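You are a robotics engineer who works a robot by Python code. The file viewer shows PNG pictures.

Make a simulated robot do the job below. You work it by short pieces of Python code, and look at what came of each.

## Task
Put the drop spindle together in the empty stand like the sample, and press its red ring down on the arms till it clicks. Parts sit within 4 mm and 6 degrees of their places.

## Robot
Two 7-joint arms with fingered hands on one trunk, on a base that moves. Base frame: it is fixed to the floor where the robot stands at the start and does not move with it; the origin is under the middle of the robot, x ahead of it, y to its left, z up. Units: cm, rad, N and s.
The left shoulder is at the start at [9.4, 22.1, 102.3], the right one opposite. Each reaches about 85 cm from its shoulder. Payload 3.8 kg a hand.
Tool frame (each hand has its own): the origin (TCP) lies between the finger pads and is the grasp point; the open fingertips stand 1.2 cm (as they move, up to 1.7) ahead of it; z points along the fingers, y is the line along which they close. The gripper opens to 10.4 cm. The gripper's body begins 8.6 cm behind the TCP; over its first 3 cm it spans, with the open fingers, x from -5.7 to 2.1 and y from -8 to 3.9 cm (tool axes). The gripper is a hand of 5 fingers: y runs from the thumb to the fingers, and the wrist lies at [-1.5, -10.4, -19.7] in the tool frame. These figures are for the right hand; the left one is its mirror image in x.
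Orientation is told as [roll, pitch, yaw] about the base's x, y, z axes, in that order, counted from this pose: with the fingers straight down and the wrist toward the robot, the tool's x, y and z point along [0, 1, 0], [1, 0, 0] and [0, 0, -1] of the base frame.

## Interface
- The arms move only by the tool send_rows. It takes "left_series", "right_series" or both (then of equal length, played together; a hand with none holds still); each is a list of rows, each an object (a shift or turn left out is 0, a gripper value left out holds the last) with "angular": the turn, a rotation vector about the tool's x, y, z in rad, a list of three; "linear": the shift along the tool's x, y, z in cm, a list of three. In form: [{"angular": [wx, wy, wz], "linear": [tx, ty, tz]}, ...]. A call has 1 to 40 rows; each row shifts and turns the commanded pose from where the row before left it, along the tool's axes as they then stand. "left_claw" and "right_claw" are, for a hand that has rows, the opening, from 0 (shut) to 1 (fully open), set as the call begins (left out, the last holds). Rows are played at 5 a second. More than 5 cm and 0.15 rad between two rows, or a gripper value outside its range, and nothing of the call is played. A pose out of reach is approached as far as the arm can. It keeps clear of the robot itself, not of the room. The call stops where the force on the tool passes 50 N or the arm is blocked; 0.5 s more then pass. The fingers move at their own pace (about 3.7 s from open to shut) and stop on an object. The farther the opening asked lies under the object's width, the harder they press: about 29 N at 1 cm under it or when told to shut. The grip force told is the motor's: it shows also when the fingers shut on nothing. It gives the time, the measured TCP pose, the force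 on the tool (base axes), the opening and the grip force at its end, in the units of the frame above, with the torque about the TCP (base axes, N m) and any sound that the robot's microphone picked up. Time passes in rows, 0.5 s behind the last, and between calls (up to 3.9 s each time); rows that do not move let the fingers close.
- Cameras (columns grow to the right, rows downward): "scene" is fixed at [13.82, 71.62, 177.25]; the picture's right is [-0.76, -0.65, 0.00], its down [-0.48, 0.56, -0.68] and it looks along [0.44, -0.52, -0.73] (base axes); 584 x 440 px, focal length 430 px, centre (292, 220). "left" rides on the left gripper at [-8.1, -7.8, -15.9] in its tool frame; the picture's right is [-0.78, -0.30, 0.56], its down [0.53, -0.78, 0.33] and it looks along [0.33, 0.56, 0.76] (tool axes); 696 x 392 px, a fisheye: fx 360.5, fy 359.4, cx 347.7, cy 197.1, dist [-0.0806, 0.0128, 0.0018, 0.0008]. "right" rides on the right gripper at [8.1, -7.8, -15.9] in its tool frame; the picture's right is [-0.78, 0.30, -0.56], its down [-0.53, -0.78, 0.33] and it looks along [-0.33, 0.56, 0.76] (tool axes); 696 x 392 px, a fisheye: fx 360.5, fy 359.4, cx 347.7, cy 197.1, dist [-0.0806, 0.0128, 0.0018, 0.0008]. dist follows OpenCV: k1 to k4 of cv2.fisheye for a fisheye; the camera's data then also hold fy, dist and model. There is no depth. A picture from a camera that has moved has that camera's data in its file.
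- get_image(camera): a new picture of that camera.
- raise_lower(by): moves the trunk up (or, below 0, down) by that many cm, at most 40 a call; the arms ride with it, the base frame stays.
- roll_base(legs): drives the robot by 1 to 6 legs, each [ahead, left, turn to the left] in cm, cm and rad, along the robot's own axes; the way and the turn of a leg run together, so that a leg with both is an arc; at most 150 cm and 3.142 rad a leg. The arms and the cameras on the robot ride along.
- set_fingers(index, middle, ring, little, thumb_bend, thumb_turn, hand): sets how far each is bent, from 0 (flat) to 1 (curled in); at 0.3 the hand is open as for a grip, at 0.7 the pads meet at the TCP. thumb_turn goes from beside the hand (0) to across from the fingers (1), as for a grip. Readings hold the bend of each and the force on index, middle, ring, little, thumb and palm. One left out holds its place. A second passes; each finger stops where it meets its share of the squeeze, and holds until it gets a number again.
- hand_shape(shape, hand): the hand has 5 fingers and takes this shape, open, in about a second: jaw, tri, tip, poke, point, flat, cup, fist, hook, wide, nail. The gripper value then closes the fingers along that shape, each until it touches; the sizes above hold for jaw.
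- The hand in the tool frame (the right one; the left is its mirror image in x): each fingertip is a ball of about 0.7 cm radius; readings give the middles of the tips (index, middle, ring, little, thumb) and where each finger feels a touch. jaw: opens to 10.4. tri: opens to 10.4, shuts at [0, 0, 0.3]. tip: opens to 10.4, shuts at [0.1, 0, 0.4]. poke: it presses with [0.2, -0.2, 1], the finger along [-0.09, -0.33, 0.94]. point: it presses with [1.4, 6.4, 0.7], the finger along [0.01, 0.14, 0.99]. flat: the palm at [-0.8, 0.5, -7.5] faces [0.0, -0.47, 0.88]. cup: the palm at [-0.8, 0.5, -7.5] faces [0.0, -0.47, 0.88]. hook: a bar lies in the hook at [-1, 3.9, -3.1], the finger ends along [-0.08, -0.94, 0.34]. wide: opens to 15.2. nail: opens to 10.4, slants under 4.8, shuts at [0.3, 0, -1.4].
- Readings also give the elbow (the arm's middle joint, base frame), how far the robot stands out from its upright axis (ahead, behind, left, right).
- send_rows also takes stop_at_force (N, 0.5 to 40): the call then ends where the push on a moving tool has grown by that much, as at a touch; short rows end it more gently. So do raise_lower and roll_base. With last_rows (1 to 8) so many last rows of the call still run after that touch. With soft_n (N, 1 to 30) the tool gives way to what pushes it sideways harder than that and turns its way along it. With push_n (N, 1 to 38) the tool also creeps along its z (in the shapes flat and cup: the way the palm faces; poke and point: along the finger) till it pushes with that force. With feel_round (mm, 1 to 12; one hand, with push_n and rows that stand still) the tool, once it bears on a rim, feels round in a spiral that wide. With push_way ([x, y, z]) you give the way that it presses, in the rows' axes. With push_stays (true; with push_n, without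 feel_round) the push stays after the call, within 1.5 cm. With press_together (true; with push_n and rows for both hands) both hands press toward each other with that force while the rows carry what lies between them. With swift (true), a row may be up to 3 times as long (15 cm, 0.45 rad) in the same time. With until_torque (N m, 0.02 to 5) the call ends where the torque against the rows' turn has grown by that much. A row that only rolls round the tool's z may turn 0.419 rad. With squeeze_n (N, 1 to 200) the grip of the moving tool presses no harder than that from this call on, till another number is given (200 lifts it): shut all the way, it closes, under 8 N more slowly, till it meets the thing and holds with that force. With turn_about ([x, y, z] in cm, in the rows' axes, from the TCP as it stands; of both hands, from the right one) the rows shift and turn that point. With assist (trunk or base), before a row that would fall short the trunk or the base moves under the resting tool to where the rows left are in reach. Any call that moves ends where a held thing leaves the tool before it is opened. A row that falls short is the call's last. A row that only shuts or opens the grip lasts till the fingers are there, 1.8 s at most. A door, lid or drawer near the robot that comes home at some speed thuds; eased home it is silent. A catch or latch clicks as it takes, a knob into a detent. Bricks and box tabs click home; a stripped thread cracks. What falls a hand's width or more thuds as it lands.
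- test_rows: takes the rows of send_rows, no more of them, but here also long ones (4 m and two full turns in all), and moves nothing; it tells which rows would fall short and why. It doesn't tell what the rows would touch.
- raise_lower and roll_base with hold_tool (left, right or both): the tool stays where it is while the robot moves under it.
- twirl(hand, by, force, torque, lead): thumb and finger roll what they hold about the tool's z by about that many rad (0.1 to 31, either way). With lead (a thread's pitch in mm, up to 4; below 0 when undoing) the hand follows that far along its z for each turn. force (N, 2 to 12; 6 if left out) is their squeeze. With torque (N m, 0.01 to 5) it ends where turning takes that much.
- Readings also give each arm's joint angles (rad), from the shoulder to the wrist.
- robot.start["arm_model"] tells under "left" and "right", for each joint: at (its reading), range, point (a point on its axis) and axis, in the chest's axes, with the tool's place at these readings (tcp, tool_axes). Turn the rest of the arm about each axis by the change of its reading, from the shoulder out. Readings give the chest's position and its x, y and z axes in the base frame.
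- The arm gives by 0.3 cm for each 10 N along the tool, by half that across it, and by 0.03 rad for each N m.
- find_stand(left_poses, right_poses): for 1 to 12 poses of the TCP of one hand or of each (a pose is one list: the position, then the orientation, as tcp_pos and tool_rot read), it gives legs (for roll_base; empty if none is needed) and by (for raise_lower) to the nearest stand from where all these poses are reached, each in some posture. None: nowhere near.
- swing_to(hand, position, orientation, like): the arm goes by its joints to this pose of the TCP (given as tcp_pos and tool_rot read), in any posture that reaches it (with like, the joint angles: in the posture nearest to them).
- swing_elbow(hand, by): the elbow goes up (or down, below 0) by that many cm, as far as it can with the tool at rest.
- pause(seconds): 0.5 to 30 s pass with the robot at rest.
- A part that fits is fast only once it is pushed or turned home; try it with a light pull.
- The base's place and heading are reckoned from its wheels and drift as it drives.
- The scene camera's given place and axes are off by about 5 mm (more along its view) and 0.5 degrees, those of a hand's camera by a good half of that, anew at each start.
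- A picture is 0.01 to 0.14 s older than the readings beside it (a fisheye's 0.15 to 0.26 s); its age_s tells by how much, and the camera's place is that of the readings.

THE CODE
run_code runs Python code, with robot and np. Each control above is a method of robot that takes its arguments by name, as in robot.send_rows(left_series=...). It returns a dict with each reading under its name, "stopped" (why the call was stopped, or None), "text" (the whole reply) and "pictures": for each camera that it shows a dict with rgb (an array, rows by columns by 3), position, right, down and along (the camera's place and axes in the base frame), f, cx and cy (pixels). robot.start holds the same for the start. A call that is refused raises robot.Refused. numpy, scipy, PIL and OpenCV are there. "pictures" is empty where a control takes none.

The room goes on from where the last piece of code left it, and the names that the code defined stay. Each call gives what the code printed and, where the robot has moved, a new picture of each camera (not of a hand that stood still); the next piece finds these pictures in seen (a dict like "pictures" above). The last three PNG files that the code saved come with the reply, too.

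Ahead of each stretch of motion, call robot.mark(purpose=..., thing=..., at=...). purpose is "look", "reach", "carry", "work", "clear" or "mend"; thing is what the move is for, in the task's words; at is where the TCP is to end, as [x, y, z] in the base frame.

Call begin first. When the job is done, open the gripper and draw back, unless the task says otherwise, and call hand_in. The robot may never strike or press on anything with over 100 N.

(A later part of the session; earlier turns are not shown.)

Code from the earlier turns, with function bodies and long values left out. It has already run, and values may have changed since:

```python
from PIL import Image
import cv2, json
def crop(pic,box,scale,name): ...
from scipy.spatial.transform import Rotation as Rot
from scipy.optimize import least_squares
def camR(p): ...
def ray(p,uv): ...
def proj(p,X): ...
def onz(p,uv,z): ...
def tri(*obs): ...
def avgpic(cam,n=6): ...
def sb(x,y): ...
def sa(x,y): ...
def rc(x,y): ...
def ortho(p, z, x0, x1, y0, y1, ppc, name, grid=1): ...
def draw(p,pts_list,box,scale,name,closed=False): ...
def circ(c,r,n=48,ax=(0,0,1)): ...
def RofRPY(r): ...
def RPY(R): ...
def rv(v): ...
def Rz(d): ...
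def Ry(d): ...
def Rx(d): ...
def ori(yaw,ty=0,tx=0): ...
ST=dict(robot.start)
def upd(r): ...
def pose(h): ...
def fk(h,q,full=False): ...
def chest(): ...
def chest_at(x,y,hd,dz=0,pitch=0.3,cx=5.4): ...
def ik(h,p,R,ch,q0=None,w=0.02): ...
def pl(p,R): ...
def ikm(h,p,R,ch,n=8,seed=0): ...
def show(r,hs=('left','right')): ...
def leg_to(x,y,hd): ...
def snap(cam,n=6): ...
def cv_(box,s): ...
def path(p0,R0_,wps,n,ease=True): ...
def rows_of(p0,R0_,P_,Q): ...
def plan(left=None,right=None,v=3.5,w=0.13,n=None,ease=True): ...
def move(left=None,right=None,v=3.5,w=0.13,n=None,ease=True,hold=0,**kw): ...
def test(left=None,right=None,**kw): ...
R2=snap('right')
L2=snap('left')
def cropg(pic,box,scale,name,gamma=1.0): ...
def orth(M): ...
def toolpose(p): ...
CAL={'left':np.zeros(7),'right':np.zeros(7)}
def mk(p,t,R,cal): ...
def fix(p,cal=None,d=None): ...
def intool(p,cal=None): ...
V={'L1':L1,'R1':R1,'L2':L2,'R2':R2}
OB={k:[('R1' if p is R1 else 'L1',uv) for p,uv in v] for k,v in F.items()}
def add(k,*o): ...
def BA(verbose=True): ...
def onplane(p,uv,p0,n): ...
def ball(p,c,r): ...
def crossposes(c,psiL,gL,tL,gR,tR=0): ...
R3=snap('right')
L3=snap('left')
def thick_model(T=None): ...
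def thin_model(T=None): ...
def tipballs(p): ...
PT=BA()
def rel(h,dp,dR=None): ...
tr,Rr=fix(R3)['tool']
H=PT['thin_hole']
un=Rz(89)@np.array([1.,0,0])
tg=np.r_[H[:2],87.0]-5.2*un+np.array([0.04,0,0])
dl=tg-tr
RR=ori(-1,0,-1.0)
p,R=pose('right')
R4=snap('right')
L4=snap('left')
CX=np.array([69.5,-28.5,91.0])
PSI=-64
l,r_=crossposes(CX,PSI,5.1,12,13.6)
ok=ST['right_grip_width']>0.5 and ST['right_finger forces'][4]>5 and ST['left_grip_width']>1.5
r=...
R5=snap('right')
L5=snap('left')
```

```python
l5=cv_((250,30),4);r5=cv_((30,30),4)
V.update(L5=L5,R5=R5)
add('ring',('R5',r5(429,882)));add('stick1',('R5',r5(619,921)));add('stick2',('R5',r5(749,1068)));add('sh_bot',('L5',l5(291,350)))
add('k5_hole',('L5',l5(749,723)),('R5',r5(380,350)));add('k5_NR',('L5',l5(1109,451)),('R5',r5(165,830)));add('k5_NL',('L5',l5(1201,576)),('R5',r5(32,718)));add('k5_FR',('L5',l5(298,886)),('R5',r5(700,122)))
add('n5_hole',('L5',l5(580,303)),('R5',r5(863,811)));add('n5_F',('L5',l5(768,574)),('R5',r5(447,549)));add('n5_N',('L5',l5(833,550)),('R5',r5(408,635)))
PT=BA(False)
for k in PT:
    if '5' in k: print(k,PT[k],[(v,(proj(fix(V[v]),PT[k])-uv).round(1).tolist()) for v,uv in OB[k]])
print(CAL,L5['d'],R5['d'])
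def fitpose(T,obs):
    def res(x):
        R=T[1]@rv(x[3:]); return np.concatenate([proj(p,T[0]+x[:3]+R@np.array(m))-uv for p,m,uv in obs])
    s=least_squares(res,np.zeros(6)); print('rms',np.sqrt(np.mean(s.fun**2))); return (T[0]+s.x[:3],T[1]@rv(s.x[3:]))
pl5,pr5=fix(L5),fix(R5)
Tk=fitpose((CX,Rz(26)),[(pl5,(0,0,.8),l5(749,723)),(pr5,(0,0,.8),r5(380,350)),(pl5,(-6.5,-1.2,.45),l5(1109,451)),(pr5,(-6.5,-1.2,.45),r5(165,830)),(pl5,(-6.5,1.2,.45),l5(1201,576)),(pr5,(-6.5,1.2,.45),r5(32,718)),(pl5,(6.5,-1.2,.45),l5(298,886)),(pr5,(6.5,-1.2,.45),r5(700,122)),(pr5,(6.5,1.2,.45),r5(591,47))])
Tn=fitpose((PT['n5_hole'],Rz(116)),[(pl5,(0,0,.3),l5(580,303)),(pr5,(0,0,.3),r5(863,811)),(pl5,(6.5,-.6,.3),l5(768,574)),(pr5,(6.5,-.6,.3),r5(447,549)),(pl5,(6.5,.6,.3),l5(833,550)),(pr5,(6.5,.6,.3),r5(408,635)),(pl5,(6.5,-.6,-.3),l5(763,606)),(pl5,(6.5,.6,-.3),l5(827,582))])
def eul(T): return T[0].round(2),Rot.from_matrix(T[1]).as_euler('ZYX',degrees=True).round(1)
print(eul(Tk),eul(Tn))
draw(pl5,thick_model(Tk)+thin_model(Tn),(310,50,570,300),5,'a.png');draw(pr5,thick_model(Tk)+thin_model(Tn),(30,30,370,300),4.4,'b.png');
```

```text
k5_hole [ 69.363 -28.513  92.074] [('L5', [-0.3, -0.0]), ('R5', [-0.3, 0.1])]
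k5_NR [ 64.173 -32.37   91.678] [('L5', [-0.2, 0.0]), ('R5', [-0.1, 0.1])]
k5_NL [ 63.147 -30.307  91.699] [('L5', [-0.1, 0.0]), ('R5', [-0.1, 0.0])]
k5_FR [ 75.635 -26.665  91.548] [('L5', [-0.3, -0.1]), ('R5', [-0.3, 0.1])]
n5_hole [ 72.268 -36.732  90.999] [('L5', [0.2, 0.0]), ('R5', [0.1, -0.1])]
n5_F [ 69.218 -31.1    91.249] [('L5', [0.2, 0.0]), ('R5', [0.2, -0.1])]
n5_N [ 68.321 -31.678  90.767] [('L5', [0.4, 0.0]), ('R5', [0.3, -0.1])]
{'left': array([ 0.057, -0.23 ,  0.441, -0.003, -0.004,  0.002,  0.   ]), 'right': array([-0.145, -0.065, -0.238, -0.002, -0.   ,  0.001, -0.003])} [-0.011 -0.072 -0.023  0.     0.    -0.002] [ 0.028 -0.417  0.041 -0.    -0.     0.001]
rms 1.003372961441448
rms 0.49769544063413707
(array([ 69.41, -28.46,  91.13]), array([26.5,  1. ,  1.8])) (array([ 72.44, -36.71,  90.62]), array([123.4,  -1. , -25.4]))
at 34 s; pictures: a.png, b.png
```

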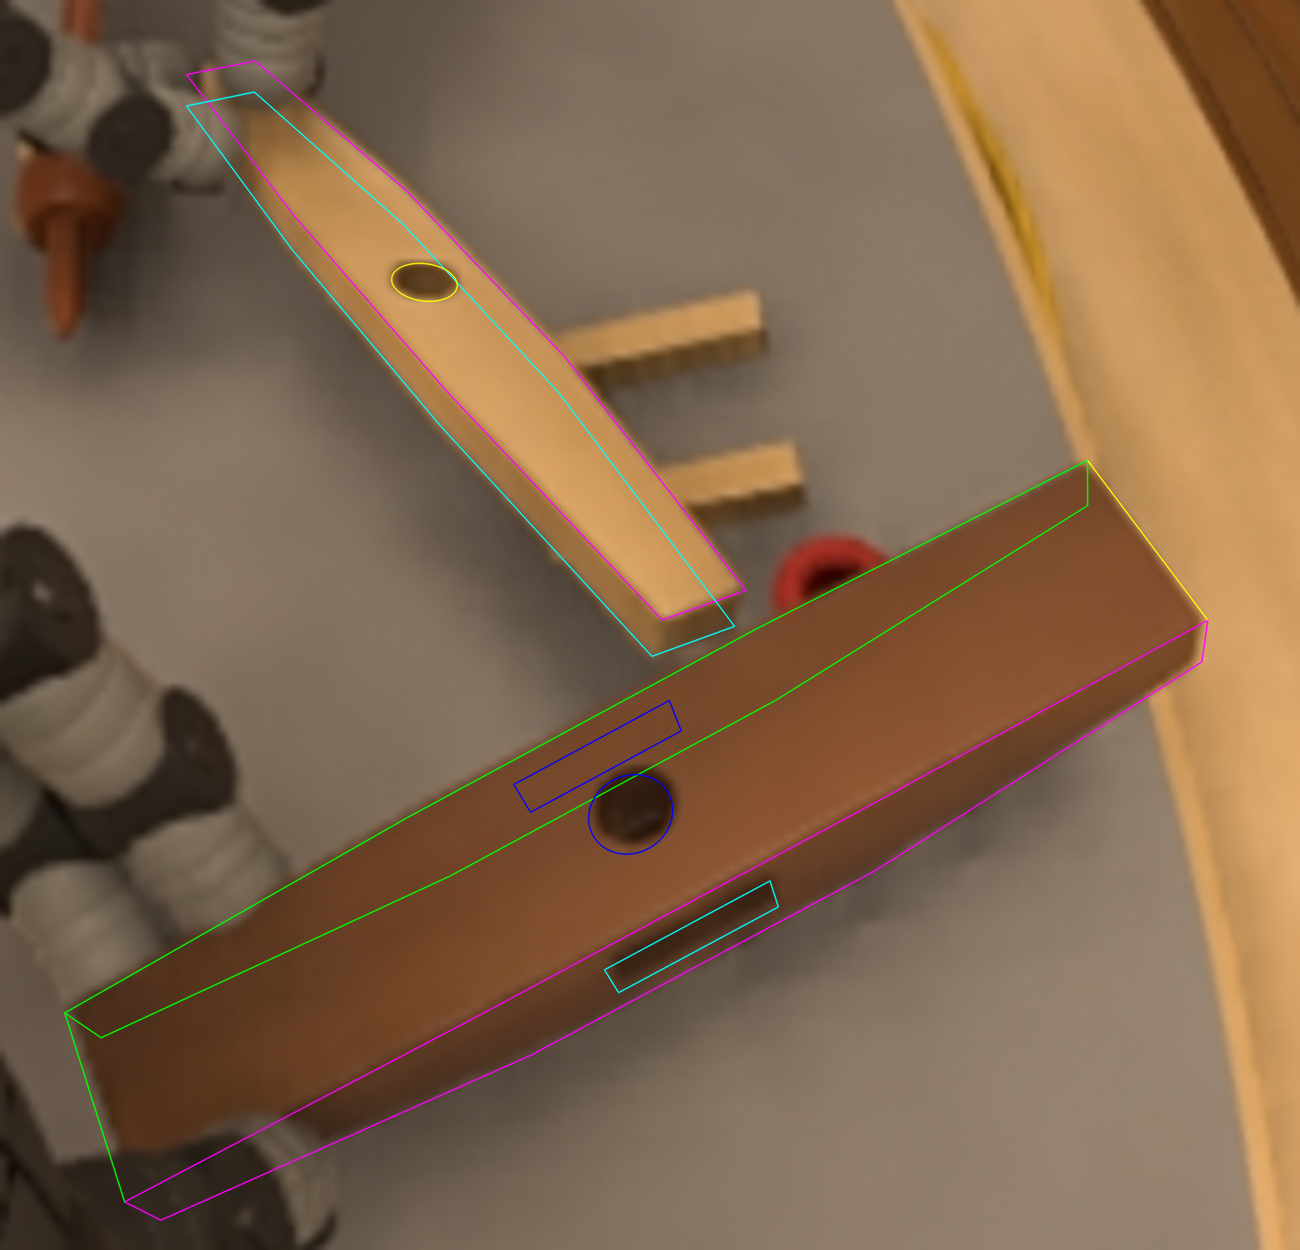

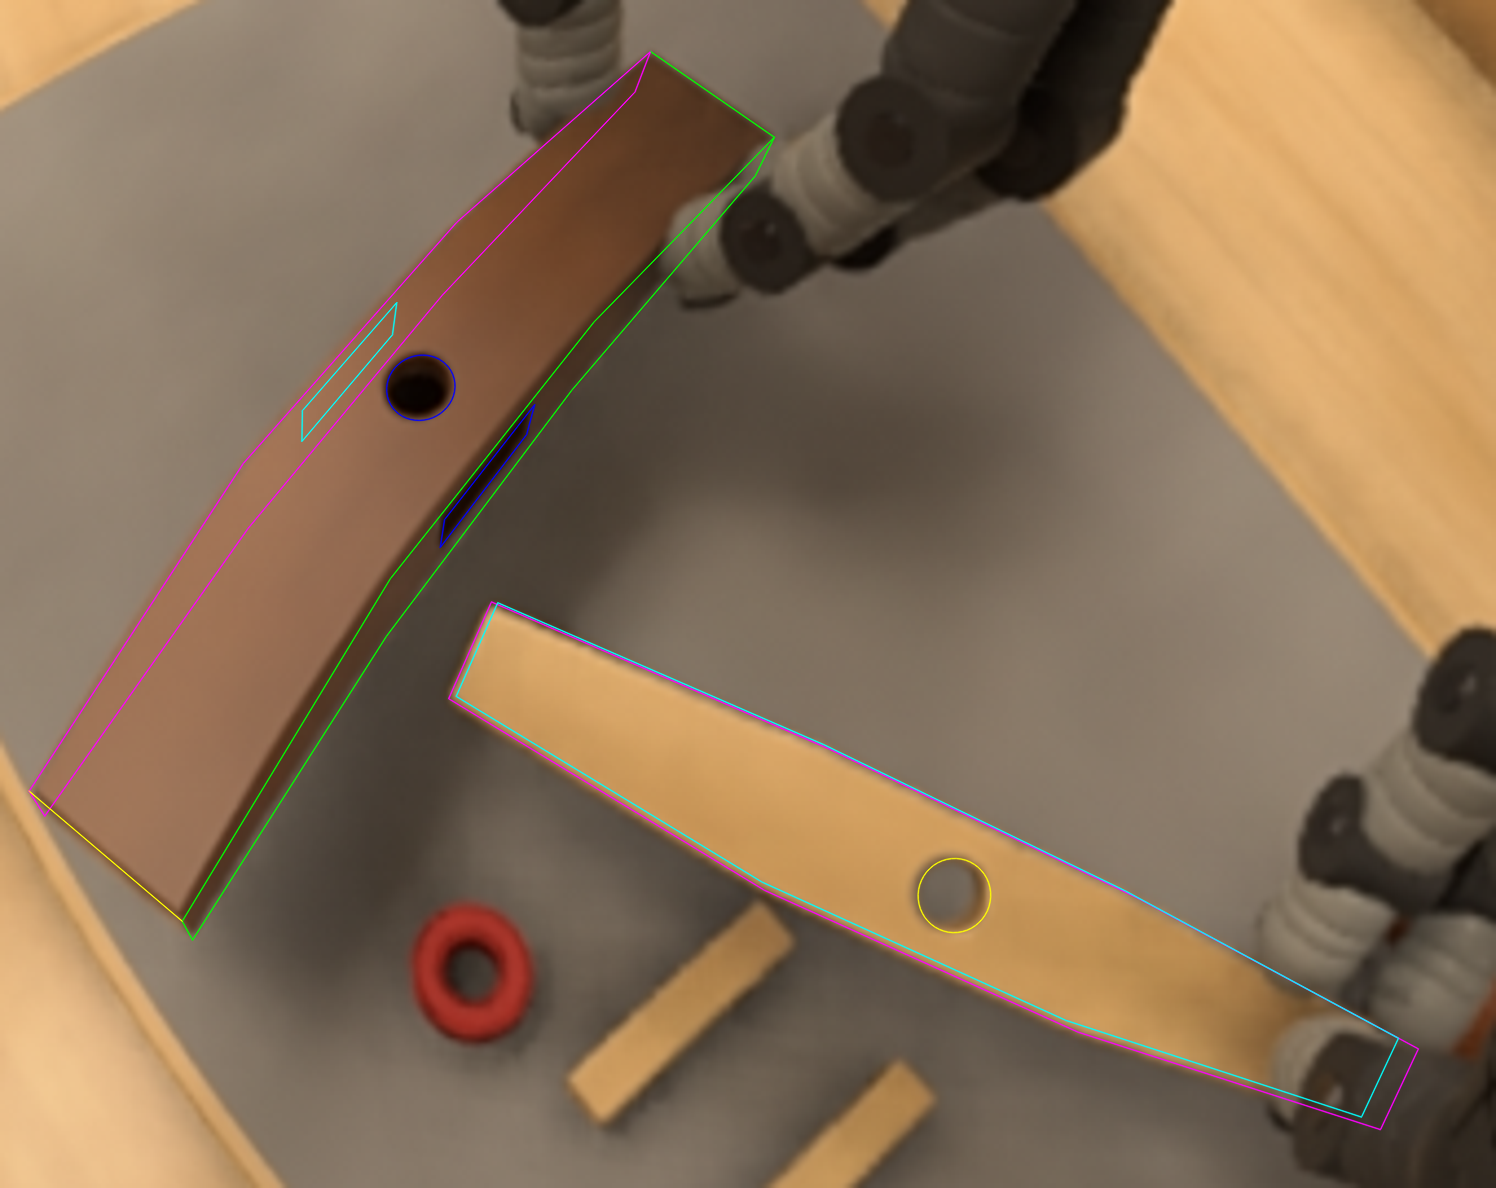

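```python
from scipy.ndimage import map_coordinates
SH=dict(kL=6.5,kW=1.2,kH=.88,kE=.45,kF=2.1,sW=.95,sH=.36,kR=.44,nL=6.5,nW=.9,nE=.6,nF=2.1,nH=.3,nR=.44)
def seg(a,b,n,m=.08):
    t=np.linspace(m,1-m,n)[:,None]; a=np.array(a,float);b=np.array(b,float); return a+t*(b-a),np.tile((b-a)/np.linalg.norm(b-a),(n,1))
def cir(z,r,n=20):
    t=np.arange(n)*2*np.pi/n; return np.c_[r*np.cos(t),r*np.sin(t),np.full(n,z)],np.c_[-np.sin(t),np.cos(t),0*t]
def pack(E):
    return (np.vstack([e_[0][0] for e_ in E]),np.vstack([e_[0][1] for e_ in E]),np.vstack([np.tile(e_[1],(len(e_[0][0]),1)) for e_ in E]).astype(float),np.vstack([np.tile(e_[2],(len(e_[0][0]),1)) for e_ in E]).astype(float))
def thick_edges(S):
    L,W,H,E_,Fl=S['kL'],S['kW'],S['kH'],S['kE'],S['kF']; E=[]
    for sv in (-1,1):
        for sz in (-1,1):
            E.append((seg((-Fl,sv*W,sz*H),(Fl,sv*W,sz*H),12),(0,sv,0),(0,0,sz)))
            for su in (-1,1): E.append((seg((su*Fl,sv*W,sz*H),(su*L,sv*W,sz*E_),12),(0,sv,0),(su*.1,0,sz)))
            E.append((seg((-S['sW'],sv*W,sz*S['sH']),(S['sW'],sv*W,sz*S['sH']),6,.2),(0,sv,0),(0,sv,0)))
            E.append((seg((sz*S['sW'],sv*W,-S['sH']),(sz*S['sW'],sv*W,S['sH']),2,.35),(0,sv,0),(0,sv,0)))
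            E.append((seg((sv*L,-W,sz*E_),(sv*L,W,sz*E_),10,.12),(sv,0,0),(sv*.1,0,sz)))
            E.append((seg((sv*L,sz*W,-E_),(sv*L,sz*W,E_),2,.35),(sv,0,0),(0,sz,0)))
    E.append((cir(H,S['kR']),(0,0,1),(0,0,1))); return pack(E)
def thin_edges(S):
    L,W,E_,Fl,H=S['nL'],S['nW'],S['nE'],S['nF'],S['nH']; E=[]
    for sv in (-1,1):
        for sz in (-1,1):
            E.append((seg((-Fl,sv*W,sz*H),(Fl,sv*W,sz*H),12),(0,sv,0),(0,0,sz)))
            for su in (-1,1): E.append((seg((su*Fl,sv*W,sz*H),(su*L,sv*E_,sz*H),12),(su*.07,sv,0),(0,0,sz)))
            E.append((seg((sv*L,-E_,sz*H),(sv*L,E_,sz*H),6,.2),(sv,0,0),(0,0,sz)))
    E.append((cir(H,S['nR']),(0,0,1),(0,0,1))); return pack(E)
def measure(p,X,D,rng=2.0,ming=2.5):
    uv=proj(p,X); tv=proj(p,X+0.02*D)-uv; tv/=np.linalg.norm(tv,axis=1)[:,None]; nv=np.c_[-tv[:,1],tv[:,0]]
    s=np.arange(-rng-1,rng+1.01,.1); im=p['rgb'].astype(float); prof=0
    for o in (-1,0,1):
        q=uv[:,None,:]+s[None,:,None]*nv[:,None,:]+o*tv[:,None,:]-0.5
        prof=prof+np.stack([map_coordinates(im[...,ch],[q[...,1],q[...,0]],order=3,mode='nearest') for ch in range(3)],-1)/3
    gm=np.linalg.norm(prof[:,15:-5]-prof[:,5:-15],axis=-1); ss=s[10:-10]; i=gm.argmax(1)
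    good=(i>0)&(i<len(ss)-1)&(gm.max(1)>ming)&(uv[:,0]>3)&(uv[:,0]<im.shape[1]-3)&(uv[:,1]>3)&(uv[:,1]<im.shape[0]-3)
    return uv+ss[i][:,None]*nv,nv,good
def visible(p,T,Ed):
    X=Ed[0]@T[1].T+T[0]; w_=p['position']-X; w_/=np.linalg.norm(w_,axis=1)[:,None]
    c1=np.sum(w_*(Ed[2]@T[1].T),1);c2=np.sum(w_*(Ed[3]@T[1].T),1)
    return (np.maximum(c1,c2)>.15)&~((np.minimum(c1,c2)>0)&(np.minimum(c1,c2)<.15))
def edgefit(items,Ts,shape=(),camfree=None,iters=4,rng=2.0,camprior=(.25,.003)):
    # items: (pic, key of pose, edge function, mask function)
    keys=list(Ts); Ts=dict(Ts); S=dict(SH); cams={id(it[0]):it[0] for it in items}; dc=np.zeros(6)
    def cam(p,dc):
        if p is not camfree: return p
        t,R=p['tool']; Rr=rv(dc[3:]); q=dict(p); q.update(position=t+dc[:3]+Rr@(p['position']-t),right=Rr@p['right'],down=Rr@p['down'],along=Rr@p['along'],tool=(t+dc[:3],Rr@R)); return q
    for it_ in range(iters):
        M=[]
        for p,k,fn,mask in items:
            Ed=fn(S);T=Ts[k];q=cam(p,dc); m,nv,good=measure(q,Ed[0]@T[1].T+T[0],Ed[1]@T[1].T,rng if it_<2 else 1.3)
            good&=visible(q,T,Ed)
            if mask: good&=mask(Ed[0])
            M.append((m,nv,good))
        def un(x):
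            T2={k:(Ts[k][0]+x[6*i:6*i+3],Ts[k][1]@rv(x[6*i+3:6*i+6])) for i,k in enumerate(keys)}
            S2=dict(S); S2.update({s_:S[s_]+x[6*len(keys)+6+j] for j,s_ in enumerate(shape)}); return T2,S2,dc+x[6*len(keys):6*len(keys)+6]
        def res(x):
            T2,S2,d2=un(x);o=[];ce={}
            for (p,k,fn,mask),(m,nv,good) in zip(items,M):
                if fn not in ce: ce[fn]=fn(S2)[0]
                o.append(np.sum((proj(cam(p,d2),ce[fn][good]@T2[k][1].T+T2[k][0])-m[good])*nv[good],1)/.25)
            o.append(d2/np.repeat(camprior,3)); return np.concatenate(o)
        s=least_squares(res,np.zeros(6*len(keys)+6+len(shape)),loss='soft_l1',x_scale='jac'); Ts,S,dc=un(s.x)
    print('n',len(s.fun),'med px',np.median(np.abs(s.fun))*.25,'dc',dc,{k:round(S[k],3) for k in shape})
    return Ts,S,(cam(camfree,dc) if camfree is not None else None)
T0k=(np.r_[PT['thick_hole'][:2],86.72],Rz(-13.7)); T0n=(np.r_[PT['thin_hole'][:2],86.19],Rz(89))
items=[(fix(L2),'k2',thick_edges,lambda X:X[:,0]<5),(fix(L3),'k3',thick_edges,None),(fix(R2),'kr',thick_edges,lambda X:X[:,0]>-1.1),(fix(R2),'n2',thin_edges,None),(fix(R3),'n3',thin_edges,None),(fix(L3),'nl',thin_edges,None),
 (pl5,'k',thick_edges,lambda X:X[:,0]<3.3),(pr5,'k',thick_edges,lambda X:(X[:,0]<3)|(X[:,0]>6.3)),(pl5,'n',thin_edges,lambda X:X[:,0]>-3),(pr5,'n',thin_edges,lambda X:X[:,0]>-3.3)]
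Ts,S,pr5b=edgefit(items,{'k2':T0k,'k3':T0k,'kr':T0k,'n2':T0n,'n3':T0n,'nl':T0n,'k':Tk,'n':Tn},shape=('kW','kH','kE','kF','sW','sH','kR','nW','nE','nF','nH','nR'),camfree=pr5)
for k in Ts: print(k,eul(Ts[k]))
def inv(T): return (-T[1].T@T[0],T[1].T)
def mul(A,B): return (A[0]+A[1]@B[0],A[1]@B[1])
def app(T,X): return np.asarray(X,float)@T[1].T+T[0]
Rel=mul(inv(Ts['k']),Ts['n']);print(eul(Rel),'tip',app(Rel,[6.5,0,0]))
```

```text
n 1183 med px 0.1005465935455401 dc [ 0.088 -0.167 -0.098  0.008  0.     0.011] {'kW': np.float64(1.19), 'kH': np.float64(0.883), 'kE': np.float64(0.486), 'kF': np.float64(1.967), 'sW': np.float64(0.951), 'sH': np.float64(0.421), 'kR': np.float64(0.42), 'nW': np.float64(0.885), 'nE': np.float64(0.582), 'nF': np.float64(1.987), 'nH': np.float64(0.354), 'nR': np.float64(0.435)}
k2 (array([ 75.  , -22.41,  86.67]), array([-13.9,  -0.5,  -0.3]))
k3 (array([ 74.96, -22.49,  86.54]), array([-14. ,  -0.1,  -0.1]))
kr (array([ 75.07, -22.19,  86.42]), array([-15.1,  -0.9,   0.4]))
n2 (array([ 72.64, -47.27,  86.03]), array([89.1, -0. , -0.4]))
n3 (array([ 72.64, -47.27,  86.06]), array([89.2, -0.3, -0.2]))
nl (array([ 72.65, -47.24,  86.12]), array([89.3, -0.2, -1.1]))
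k (array([ 69.41, -28.59,  90.93]), array([26.7, -0. ,  0.3]))
n (array([ 72.5 , -36.87,  90.41]), array([123.5,   0.1, -22.6]))
(array([-0.95, -8.78, -0.47]), array([ 96.9,   0.4, -22.6])) tip [-1.731 -2.331 -0.515]
at 34 s; pictures: none, as the robot has not moved
```

```python
SH.update(S)
def toolmove(h,Tnow,Tgoal):
    return mul(pose(h),mul(inv(Tnow),Tgoal))
def thin_goal(vtip,du=0,dz=0): return mul(Ts['k'],(np.array([du,vtip-6.5,dz]),Rz(90)))
GK=mul(inv(pl5['tool']),Ts['k']); GN=mul(inv(pr5b['tool']),Ts['n'])
goal=toolmove('right',pr5b['tool'],mul(thin_goal(-1.7),inv(GN)))
print(goal[0],RPY(goal[1])); t_=test(right=goal)
robot.mark(purpose='carry',thing='the thin arm to the slot of the dark arm',at=goal[0].tolist())
if 'every row' in t_['text']: r=move(right=goal,v=0.6,w=0.07)
def look2(nmaskL=lambda X:X[:,0]>-3,nmaskR=lambda X:X[:,0]>-3.3,rng=4.5,boxl=(380,120,560,280),boxr=(50,70,260,280)):
    global Ts,GK,GN,PL,PR,Rel
    PL=fix(snap('left'));PR=fix(snap('right'))
    T={'k':mul(PL['tool'],GK),'n':mul(PR['tool'],GN)}
    it=[(PL,'k',thick_edges,lambda X:X[:,0]<3.3),(PR,'k',thick_edges,lambda X:(X[:,0]<3)|(X[:,0]>6.3)),(PL,'n',thin_edges,nmaskL),(PR,'n',thin_edges,nmaskR)]
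    Ts,_,PR=edgefit(it,T,camfree=PR,iters=5,rng=rng,camprior=(.25,.006))
    GK2=mul(inv(PL['tool']),Ts['k']); GN2=mul(inv(PR['tool']),Ts['n'])
    print('change in grip',eul(mul(inv(GK),GK2)),eul(mul(inv(GN),GN2)))
    Rel=mul(inv(Ts['k']),Ts['n']);print('rel',eul(Rel),'tip',app(Rel,[6.5,0,0]),'thick',eul(Ts['k']))
    for p,box,nm in ((PL,boxl,'a.png'),(PR,boxr,'b.png')):
        pts=[]
        for k,fn in (('k',thick_edges),('n',thin_edges)):
            Ed=fn(SH); pts+=list(app(Ts[k],Ed[0][visible(p,Ts[k],Ed)]))
        dots(p,pts,box,6,nm)
    return GK2,GN2
def dots(p,pts,box,scale,name):
    im=draw(p,[],box,scale,None)
    for uv in (proj(p,np.array(pts))-np.array(box[:2]))*scale: cv2.circle(im,(int(round(uv[0]-.5)),int(round(uv[1]-.5))),2,(0,255,0),-1)
    Image.fromarray(im).save(name)
G2=look2()
```

```text
[ 75.838 -39.684  91.821] [-0.048  0.388  0.321]
every row is in reach
right fingertips at the last pose, as now bent (base frame): [[76.1, -38.8, 91.5], [76.7, -40.5, 91.7], [78.6, -41.2, 98.4], [79.0, -42.3, 98.9], [75.1, -40.1, 92.2]]
t 36.3 stopped: None
right [75.94, -39.79, 92.06] [-0.05, 0.384, 0.324] F [-0.3, -0.6, -0.4] T [-0.02, -0.02, 0.01] w 0.56 gf 9.1 [2.4, 2.5, 0.0, 0.1, 6.0, 0.0]
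  >> left_touch [[-0.86, 1.0, 0.28], [0.8, 1.1, 0.42], None, None, [0.07, -1.37, 0.22]]
  >> right_touch [[0.77, 0.2, 0.49], [-1.03, 0.32, 0.65], None, None, [-0.28, -0.87, 0.97]]
  >> right joints allow a turn about the tool's z of [1.396, -1.047]
n 361 med px 0.10667697067822889 dc [ 0.005  0.134 -0.004 -0.001 -0.007 -0.001] {}
change in grip (array([-0.  ,  0.01,  0.02]), array([ 0.1, -0.2, -0.2])) (array([-0.02,  0.01, -0.11]), array([-0.1, -3.1,  1.2]))
rel (array([ 0.13, -7.8 , -0.04]), array([89.3, -2.7,  1.1])) tip [ 0.209 -1.304  0.269] thick (array([ 69.43, -28.53,  90.98]), array([26.8, -0.2,  0.1]))
at 36 s; pictures: scene, right, a.png, b.png
```

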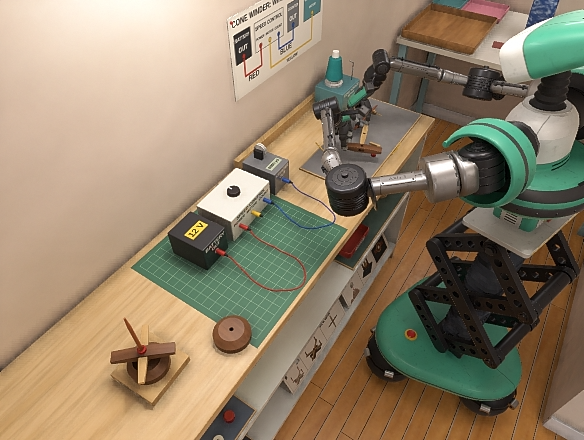

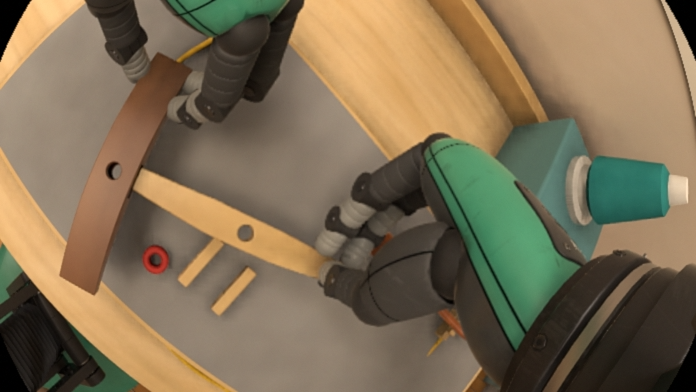

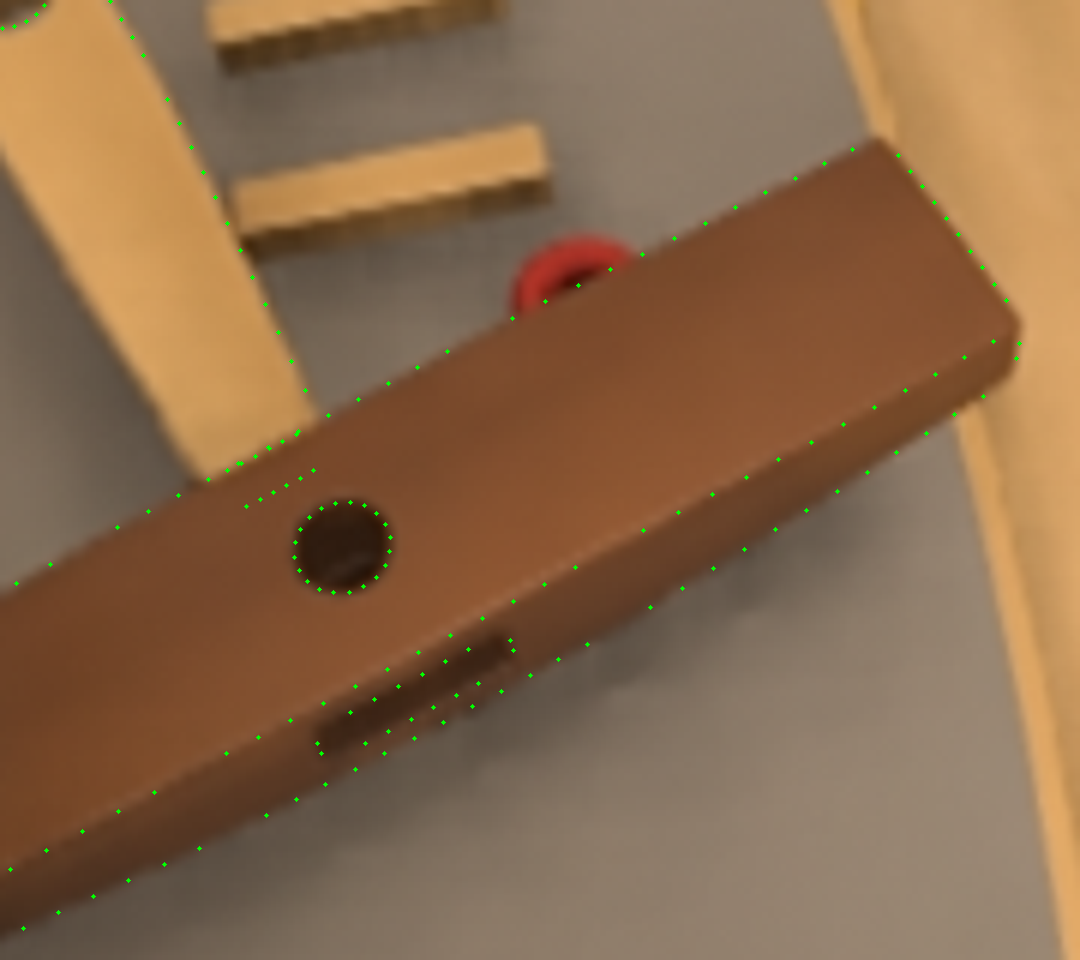

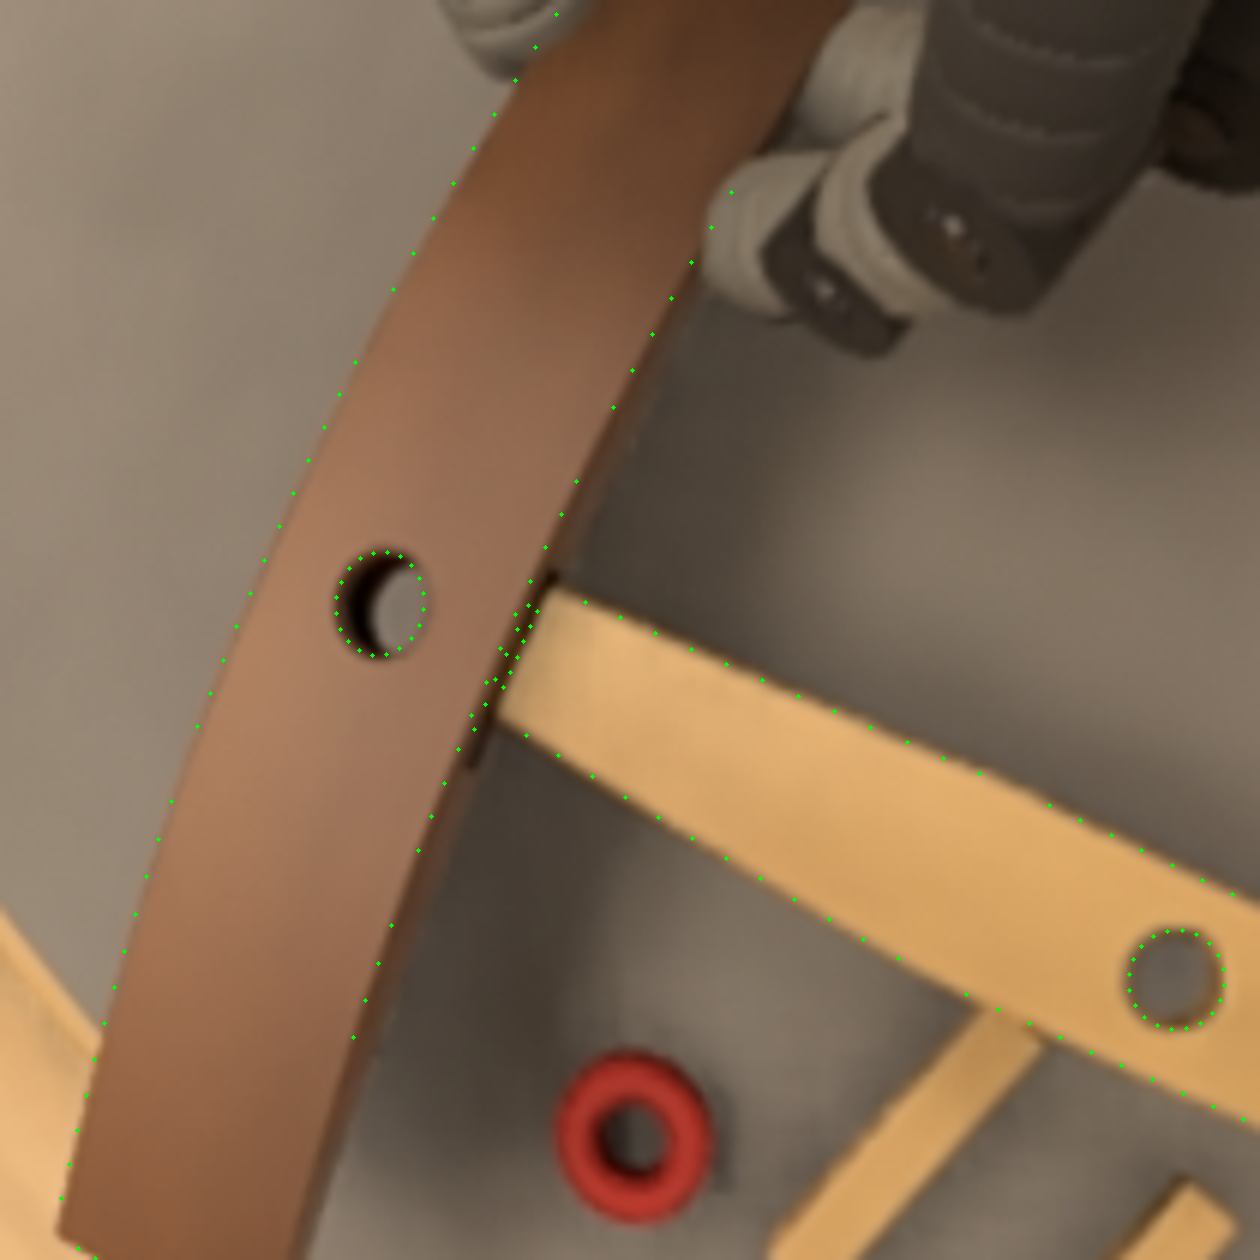

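```python
def moved(p,dc):
    t,R=p['tool']; Rr=rv(dc[3:]); q=dict(p); q.update(position=t+dc[:3]+Rr@(p['position']-t),right=Rr@p['right'],down=Rr@p['down'],along=Rr@p['along'],tool=(t+dc[:3],Rr@R)); return q
def hidden_by_box(p,X,T,half):
    o=app(inv(T),p['position']); Y=app(inv(T),X); d_=Y-o; half=np.array(half)
    t1=(-half-o)/d_;t2=(half-o)/d_; tn=np.minimum(t1,t2).max(1);tf=np.maximum(t1,t2).min(1)
    return (tn<tf)&(tn<1)
def joint(pairs,GK,GN,iters=4,rng=3):
    dcs=np.zeros((len(pairs),6)); Ek,En=thick_edges(SH),thin_edges(SH)
    def world(i,GK,GN,dcs):
        pl_,pr_=pairs[i]; pr_=moved(pr_,dcs[i]); return pl_,pr_,mul(pl_['tool'],GK),mul(pr_['tool'],GN)
    for it in range(iters):
        M=[]
        for i in range(len(pairs)):
            pl_,pr_,Tk,Tn=world(i,GK,GN,dcs); Mi=[]
            for p,T,Ed in ((pl_,Tk,Ek),(pr_,Tk,Ek),(pl_,Tn,En),(pr_,Tn,En)):
                X=app(T,Ed[0]); m,nv,good=measure(p,X,Ed[1]@T[1].T,rng if it<2 else 1.3); good&=visible(p,T,Ed)
                if Ed is Ek:
                    good&=(Ed[0][:,0]<3)|((Ed[0][:,0]>6.3)&(p is pr_)); good&=~hidden_by_box(p,X,Tn,(6.6,1.0,.36))
                else: good&=(Ed[0][:,0]>-3.2)&~hidden_by_box(p,X,Tk,(6.6,1.32,.95))
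                Mi.append((m,nv,good))
            M.append(Mi)
        def un(x): return mul(GK,(x[:3],rv(x[3:6]))),mul(GN,(x[6:9],rv(x[9:12]))),dcs+x[12:].reshape(-1,6)
        def res(x):
            a_,b_,d_=un(x);o=[]
            for i in range(len(pairs)):
                pl_,pr_,Tk,Tn=world(i,a_,b_,d_)
                for (p,T,Ed),(m,nv,good) in zip(((pl_,Tk,Ek),(pr_,Tk,Ek),(pl_,Tn,En),(pr_,Tn,En)),M[i]):
                    o.append(np.sum((proj(p,app(T,Ed[0][good]))-m[good])*nv[good],1)/.3)
                o.append(d_[i]/np.repeat((.2,.004),3))
            return np.concatenate(o)
        s=least_squares(res,np.zeros(12+dcs.size),loss='soft_l1',x_scale='jac'); GK,GN,dcs=un(s.x)
    print('med',np.median(np.abs(s.fun))*.3,dcs)
    for i in range(len(pairs)):
        pl_,pr_,Tk,Tn=world(i,GK,GN,dcs); Rel=mul(inv(Tk),Tn); print('rel',eul(Rel),'tip',app(Rel,[6.5,0,0]),'thick',eul(Tk))
    return GK,GN,pl_,pr_,Tk,Tn
PL6,PR6=PL,PR
print(np.abs(R5['rgb'][215:250,225:265].astype(float)-PR6['rgb'][215:250,225:265]).mean())
GK,GN,PL,PR,Tk,Tn=joint([(pl5,pr5b),(PL6,PR6)],GK,GN)
_=joint([(PL,PR)],GK,GN)
print(PR['tool'][0],pose('right')[0],fix(PR6)['tool'][0])
```

```text
10.893809523809523
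med 0.10299926084730847 [[ 0.01   0.007 -0.005  0.002 -0.001  0.001]
 [ 0.003  0.    -0.112  0.006  0.004  0.   ]]
rel (array([-0.96, -8.78, -0.47]), array([ 96.8,   0.3, -22.4])) tip [-1.733 -2.326 -0.512] thick (array([ 69.4 , -28.59,  90.93]), array([26.7, -0.1,  0.3]))
rel (array([ 0.15, -7.76,  0.04]), array([89.4,  0.2, -0.1])) tip [ 0.212 -1.262  0.018] thick (array([ 69.43, -28.53,  90.97]), array([26.7, -0.1,  0.2]))
med 0.10558979874842393 [[ 0.007 -0.001 -0.069  0.004  0.003  0.001]]
rel (array([ 0.15, -7.74,  0.05]), array([89.5, -0.2,  0.1])) tip [ 0.214 -1.241  0.065] thick (array([ 69.43, -28.54,  90.96]), array([26.7, -0. ,  0.1]))
[ 75.945 -39.71   91.996] [ 75.94 -39.79  92.06] [ 75.944 -39.811  92.203]
at 36 s; pictures: none, as the robot has not moved
```

```python
def kd(v): return Tk[1]@np.array(v,float)
robot.mark(purpose='work',thing='slide the thin arm through the slot',at=(pose('right')[0]+kd([-.17,4.5,0])).tolist())
r=move(right=[rel('right',kd([-.12,.05,-.03])),rel('right',kd([-.17,1.3,-.03]))],v=0.16,ease=False,stop_at_force=1.8)
PL7,PR7=fix(snap('left')),fix(snap('right'))
_,GN7,PL,PR,Tk,Tn=joint([(PL7,PR7)],GK,GN,rng=4.5,iters=5)
print(eul(mul(inv(GN),GN7)))
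```

```text
t 39.6 stopped: None
right [75.13, -38.8, 92.18] [-0.042, 0.385, 0.327] F [-0.3, 0.1, -0.1] T [0.0, 0.02, -0.04] w 0.56 gf 8.8 [2.4, 2.2, 0.1, 0.0, 5.8, 0.0]
  >> left_touch [[-0.96, 1.03, 0.35], [0.84, 0.97, 0.36], None, None, [0.02, -1.39, 0.24]]
  >> right_touch [[0.8, 0.2, 0.51], [-1.08, 0.31, 0.68], None, None, [-0.32, -0.88, 1.05]]
  >> right joints allow a turn about the tool's z of [1.396, -1.047]
med 0.10269853936110626 [[ 0.149 -0.023 -0.192  0.003  0.    -0.   ]]
rel (array([-0.01, -6.63,  0.02]), array([89.4,  0.3, -1.6])) tip [ 0.064 -0.135 -0.011] thick (array([ 69.43, -28.52,  90.97]), array([26.8, -0.3,  0.2]))
(array([ 0.  ,  0.  , -0.06]), array([ 0. ,  0.5, -2. ]))
at 40 s; pictures: scene, right
```

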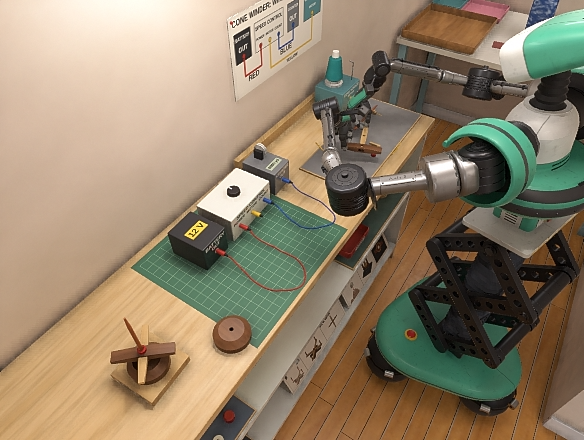

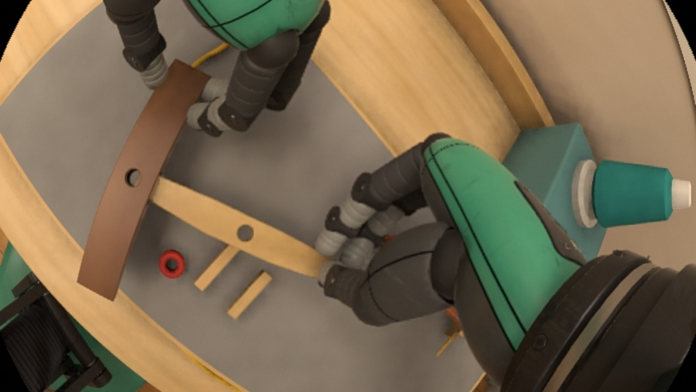

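```python
r=move(right=rel('right',kd([0.0,4.0,0.0])),v=0.33,ease=False,stop_at_force=2.0)
PL8,PR8=fix(snap('left')),fix(snap('right'))
GK8,GN8,PL,PR,Tk,Tn=joint([(PL8,PR8)],GK,GN,rng=4.5,iters=5)
print(eul(mul(inv(GN),GN8)),eul(mul(inv(GK),GK8)))
Tt=mul(inv(Tk),PR['tool']);print(app(Tt,np.array(ST['right_fingertips']))[[0,1,4]])
```

```text
t 42.5 stopped: None
right [73.55, -35.21, 91.94] [-0.042, 0.385, 0.327] F [0.8, 0.4, -0.1] T [0.0, 0.0, 0.03] w 0.55 gf 9.2 [2.1, 2.5, 0.0, 0.0, 6.1, 0.0]
  >> left_touch [[-1.03, 0.94, 0.37], [0.75, 1.01, 0.41], None, None, [0.02, -1.38, 0.29]]
  >> right_touch [[0.8, 0.14, 0.56], [-1.08, 0.26, 0.7], None, None, [-0.25, -0.83, 0.99]]
  >> right joints allow a turn about the tool's z of [1.396, -1.222]
med 0.19205972770562516 [[ 0.188 -0.111  0.021  0.01  -0.003  0.004]]
rel (array([ 0.09, -2.95, -0.07]), array([91.7,  0.3,  0.4])) tip [-0.1    3.552 -0.105] thick (array([ 69.32, -28.4 ,  91.05]), array([25.5, -0.4,  0.2]))
(array([-0.01,  0.1 , -0.1 ]), array([0.7, 0.8, 0.2])) (array([-0.05,  0.16,  0.09]), array([-1.2, -0.3, -0.1]))
[[ 1.451 -7.307  0.363]
 [ 1.433 -9.058  0.564]
 [ 0.131 -8.026  1.081]]
at 43 s; pictures: scene, right
```

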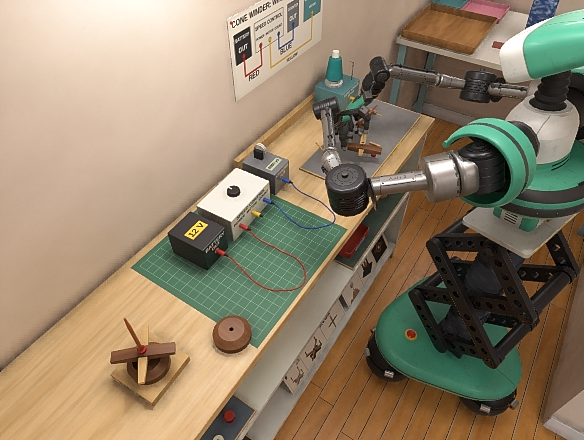

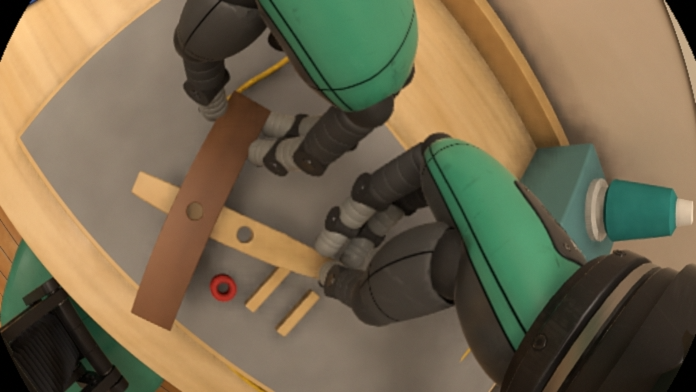

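```python
GK8,GN8,PL,PR,Tk,Tn=joint([(PL8,PR)],GK,GN,rng=3,iters=6)
print(eul(mul(inv(GN),GN8)),eul(mul(inv(GK),GK8)))
def showfit(PL,PR,Tk,Tn,boxl=(330,80,570,330),boxr=(100,70,360,340)):
    for p,box,nm in ((PL,boxl,'a.png'),(PR,boxr,'b.png')):
        if p is None: continue
        pts=[]
        for T,fn in ((Tk,thick_edges),(Tn,thin_edges)):
            Ed=fn(SH); pts+=list(app(T,Ed[0][visible(p,T,Ed)]))
        dots(p,pts,box,5,nm)
showfit(PL,PR,Tk,Tn)
```

```text
med 0.11620870014394569 [[-0.003 -0.003 -0.014  0.003 -0.001  0.   ]]
rel (array([ 0.1 , -2.94, -0.07]), array([91.7,  0.2, -0.7])) tip [-0.095  3.553 -0.097] thick (array([ 69.32, -28.4 ,  91.05]), array([25.5, -0.4,  0.2]))
(array([-0.01,  0.09, -0.09]), array([ 0.7,  0.8, -0.7])) (array([-0.05,  0.16,  0.09]), array([-1.2, -0.3, -0.1]))
at 43 s; pictures: a.png, b.png
```

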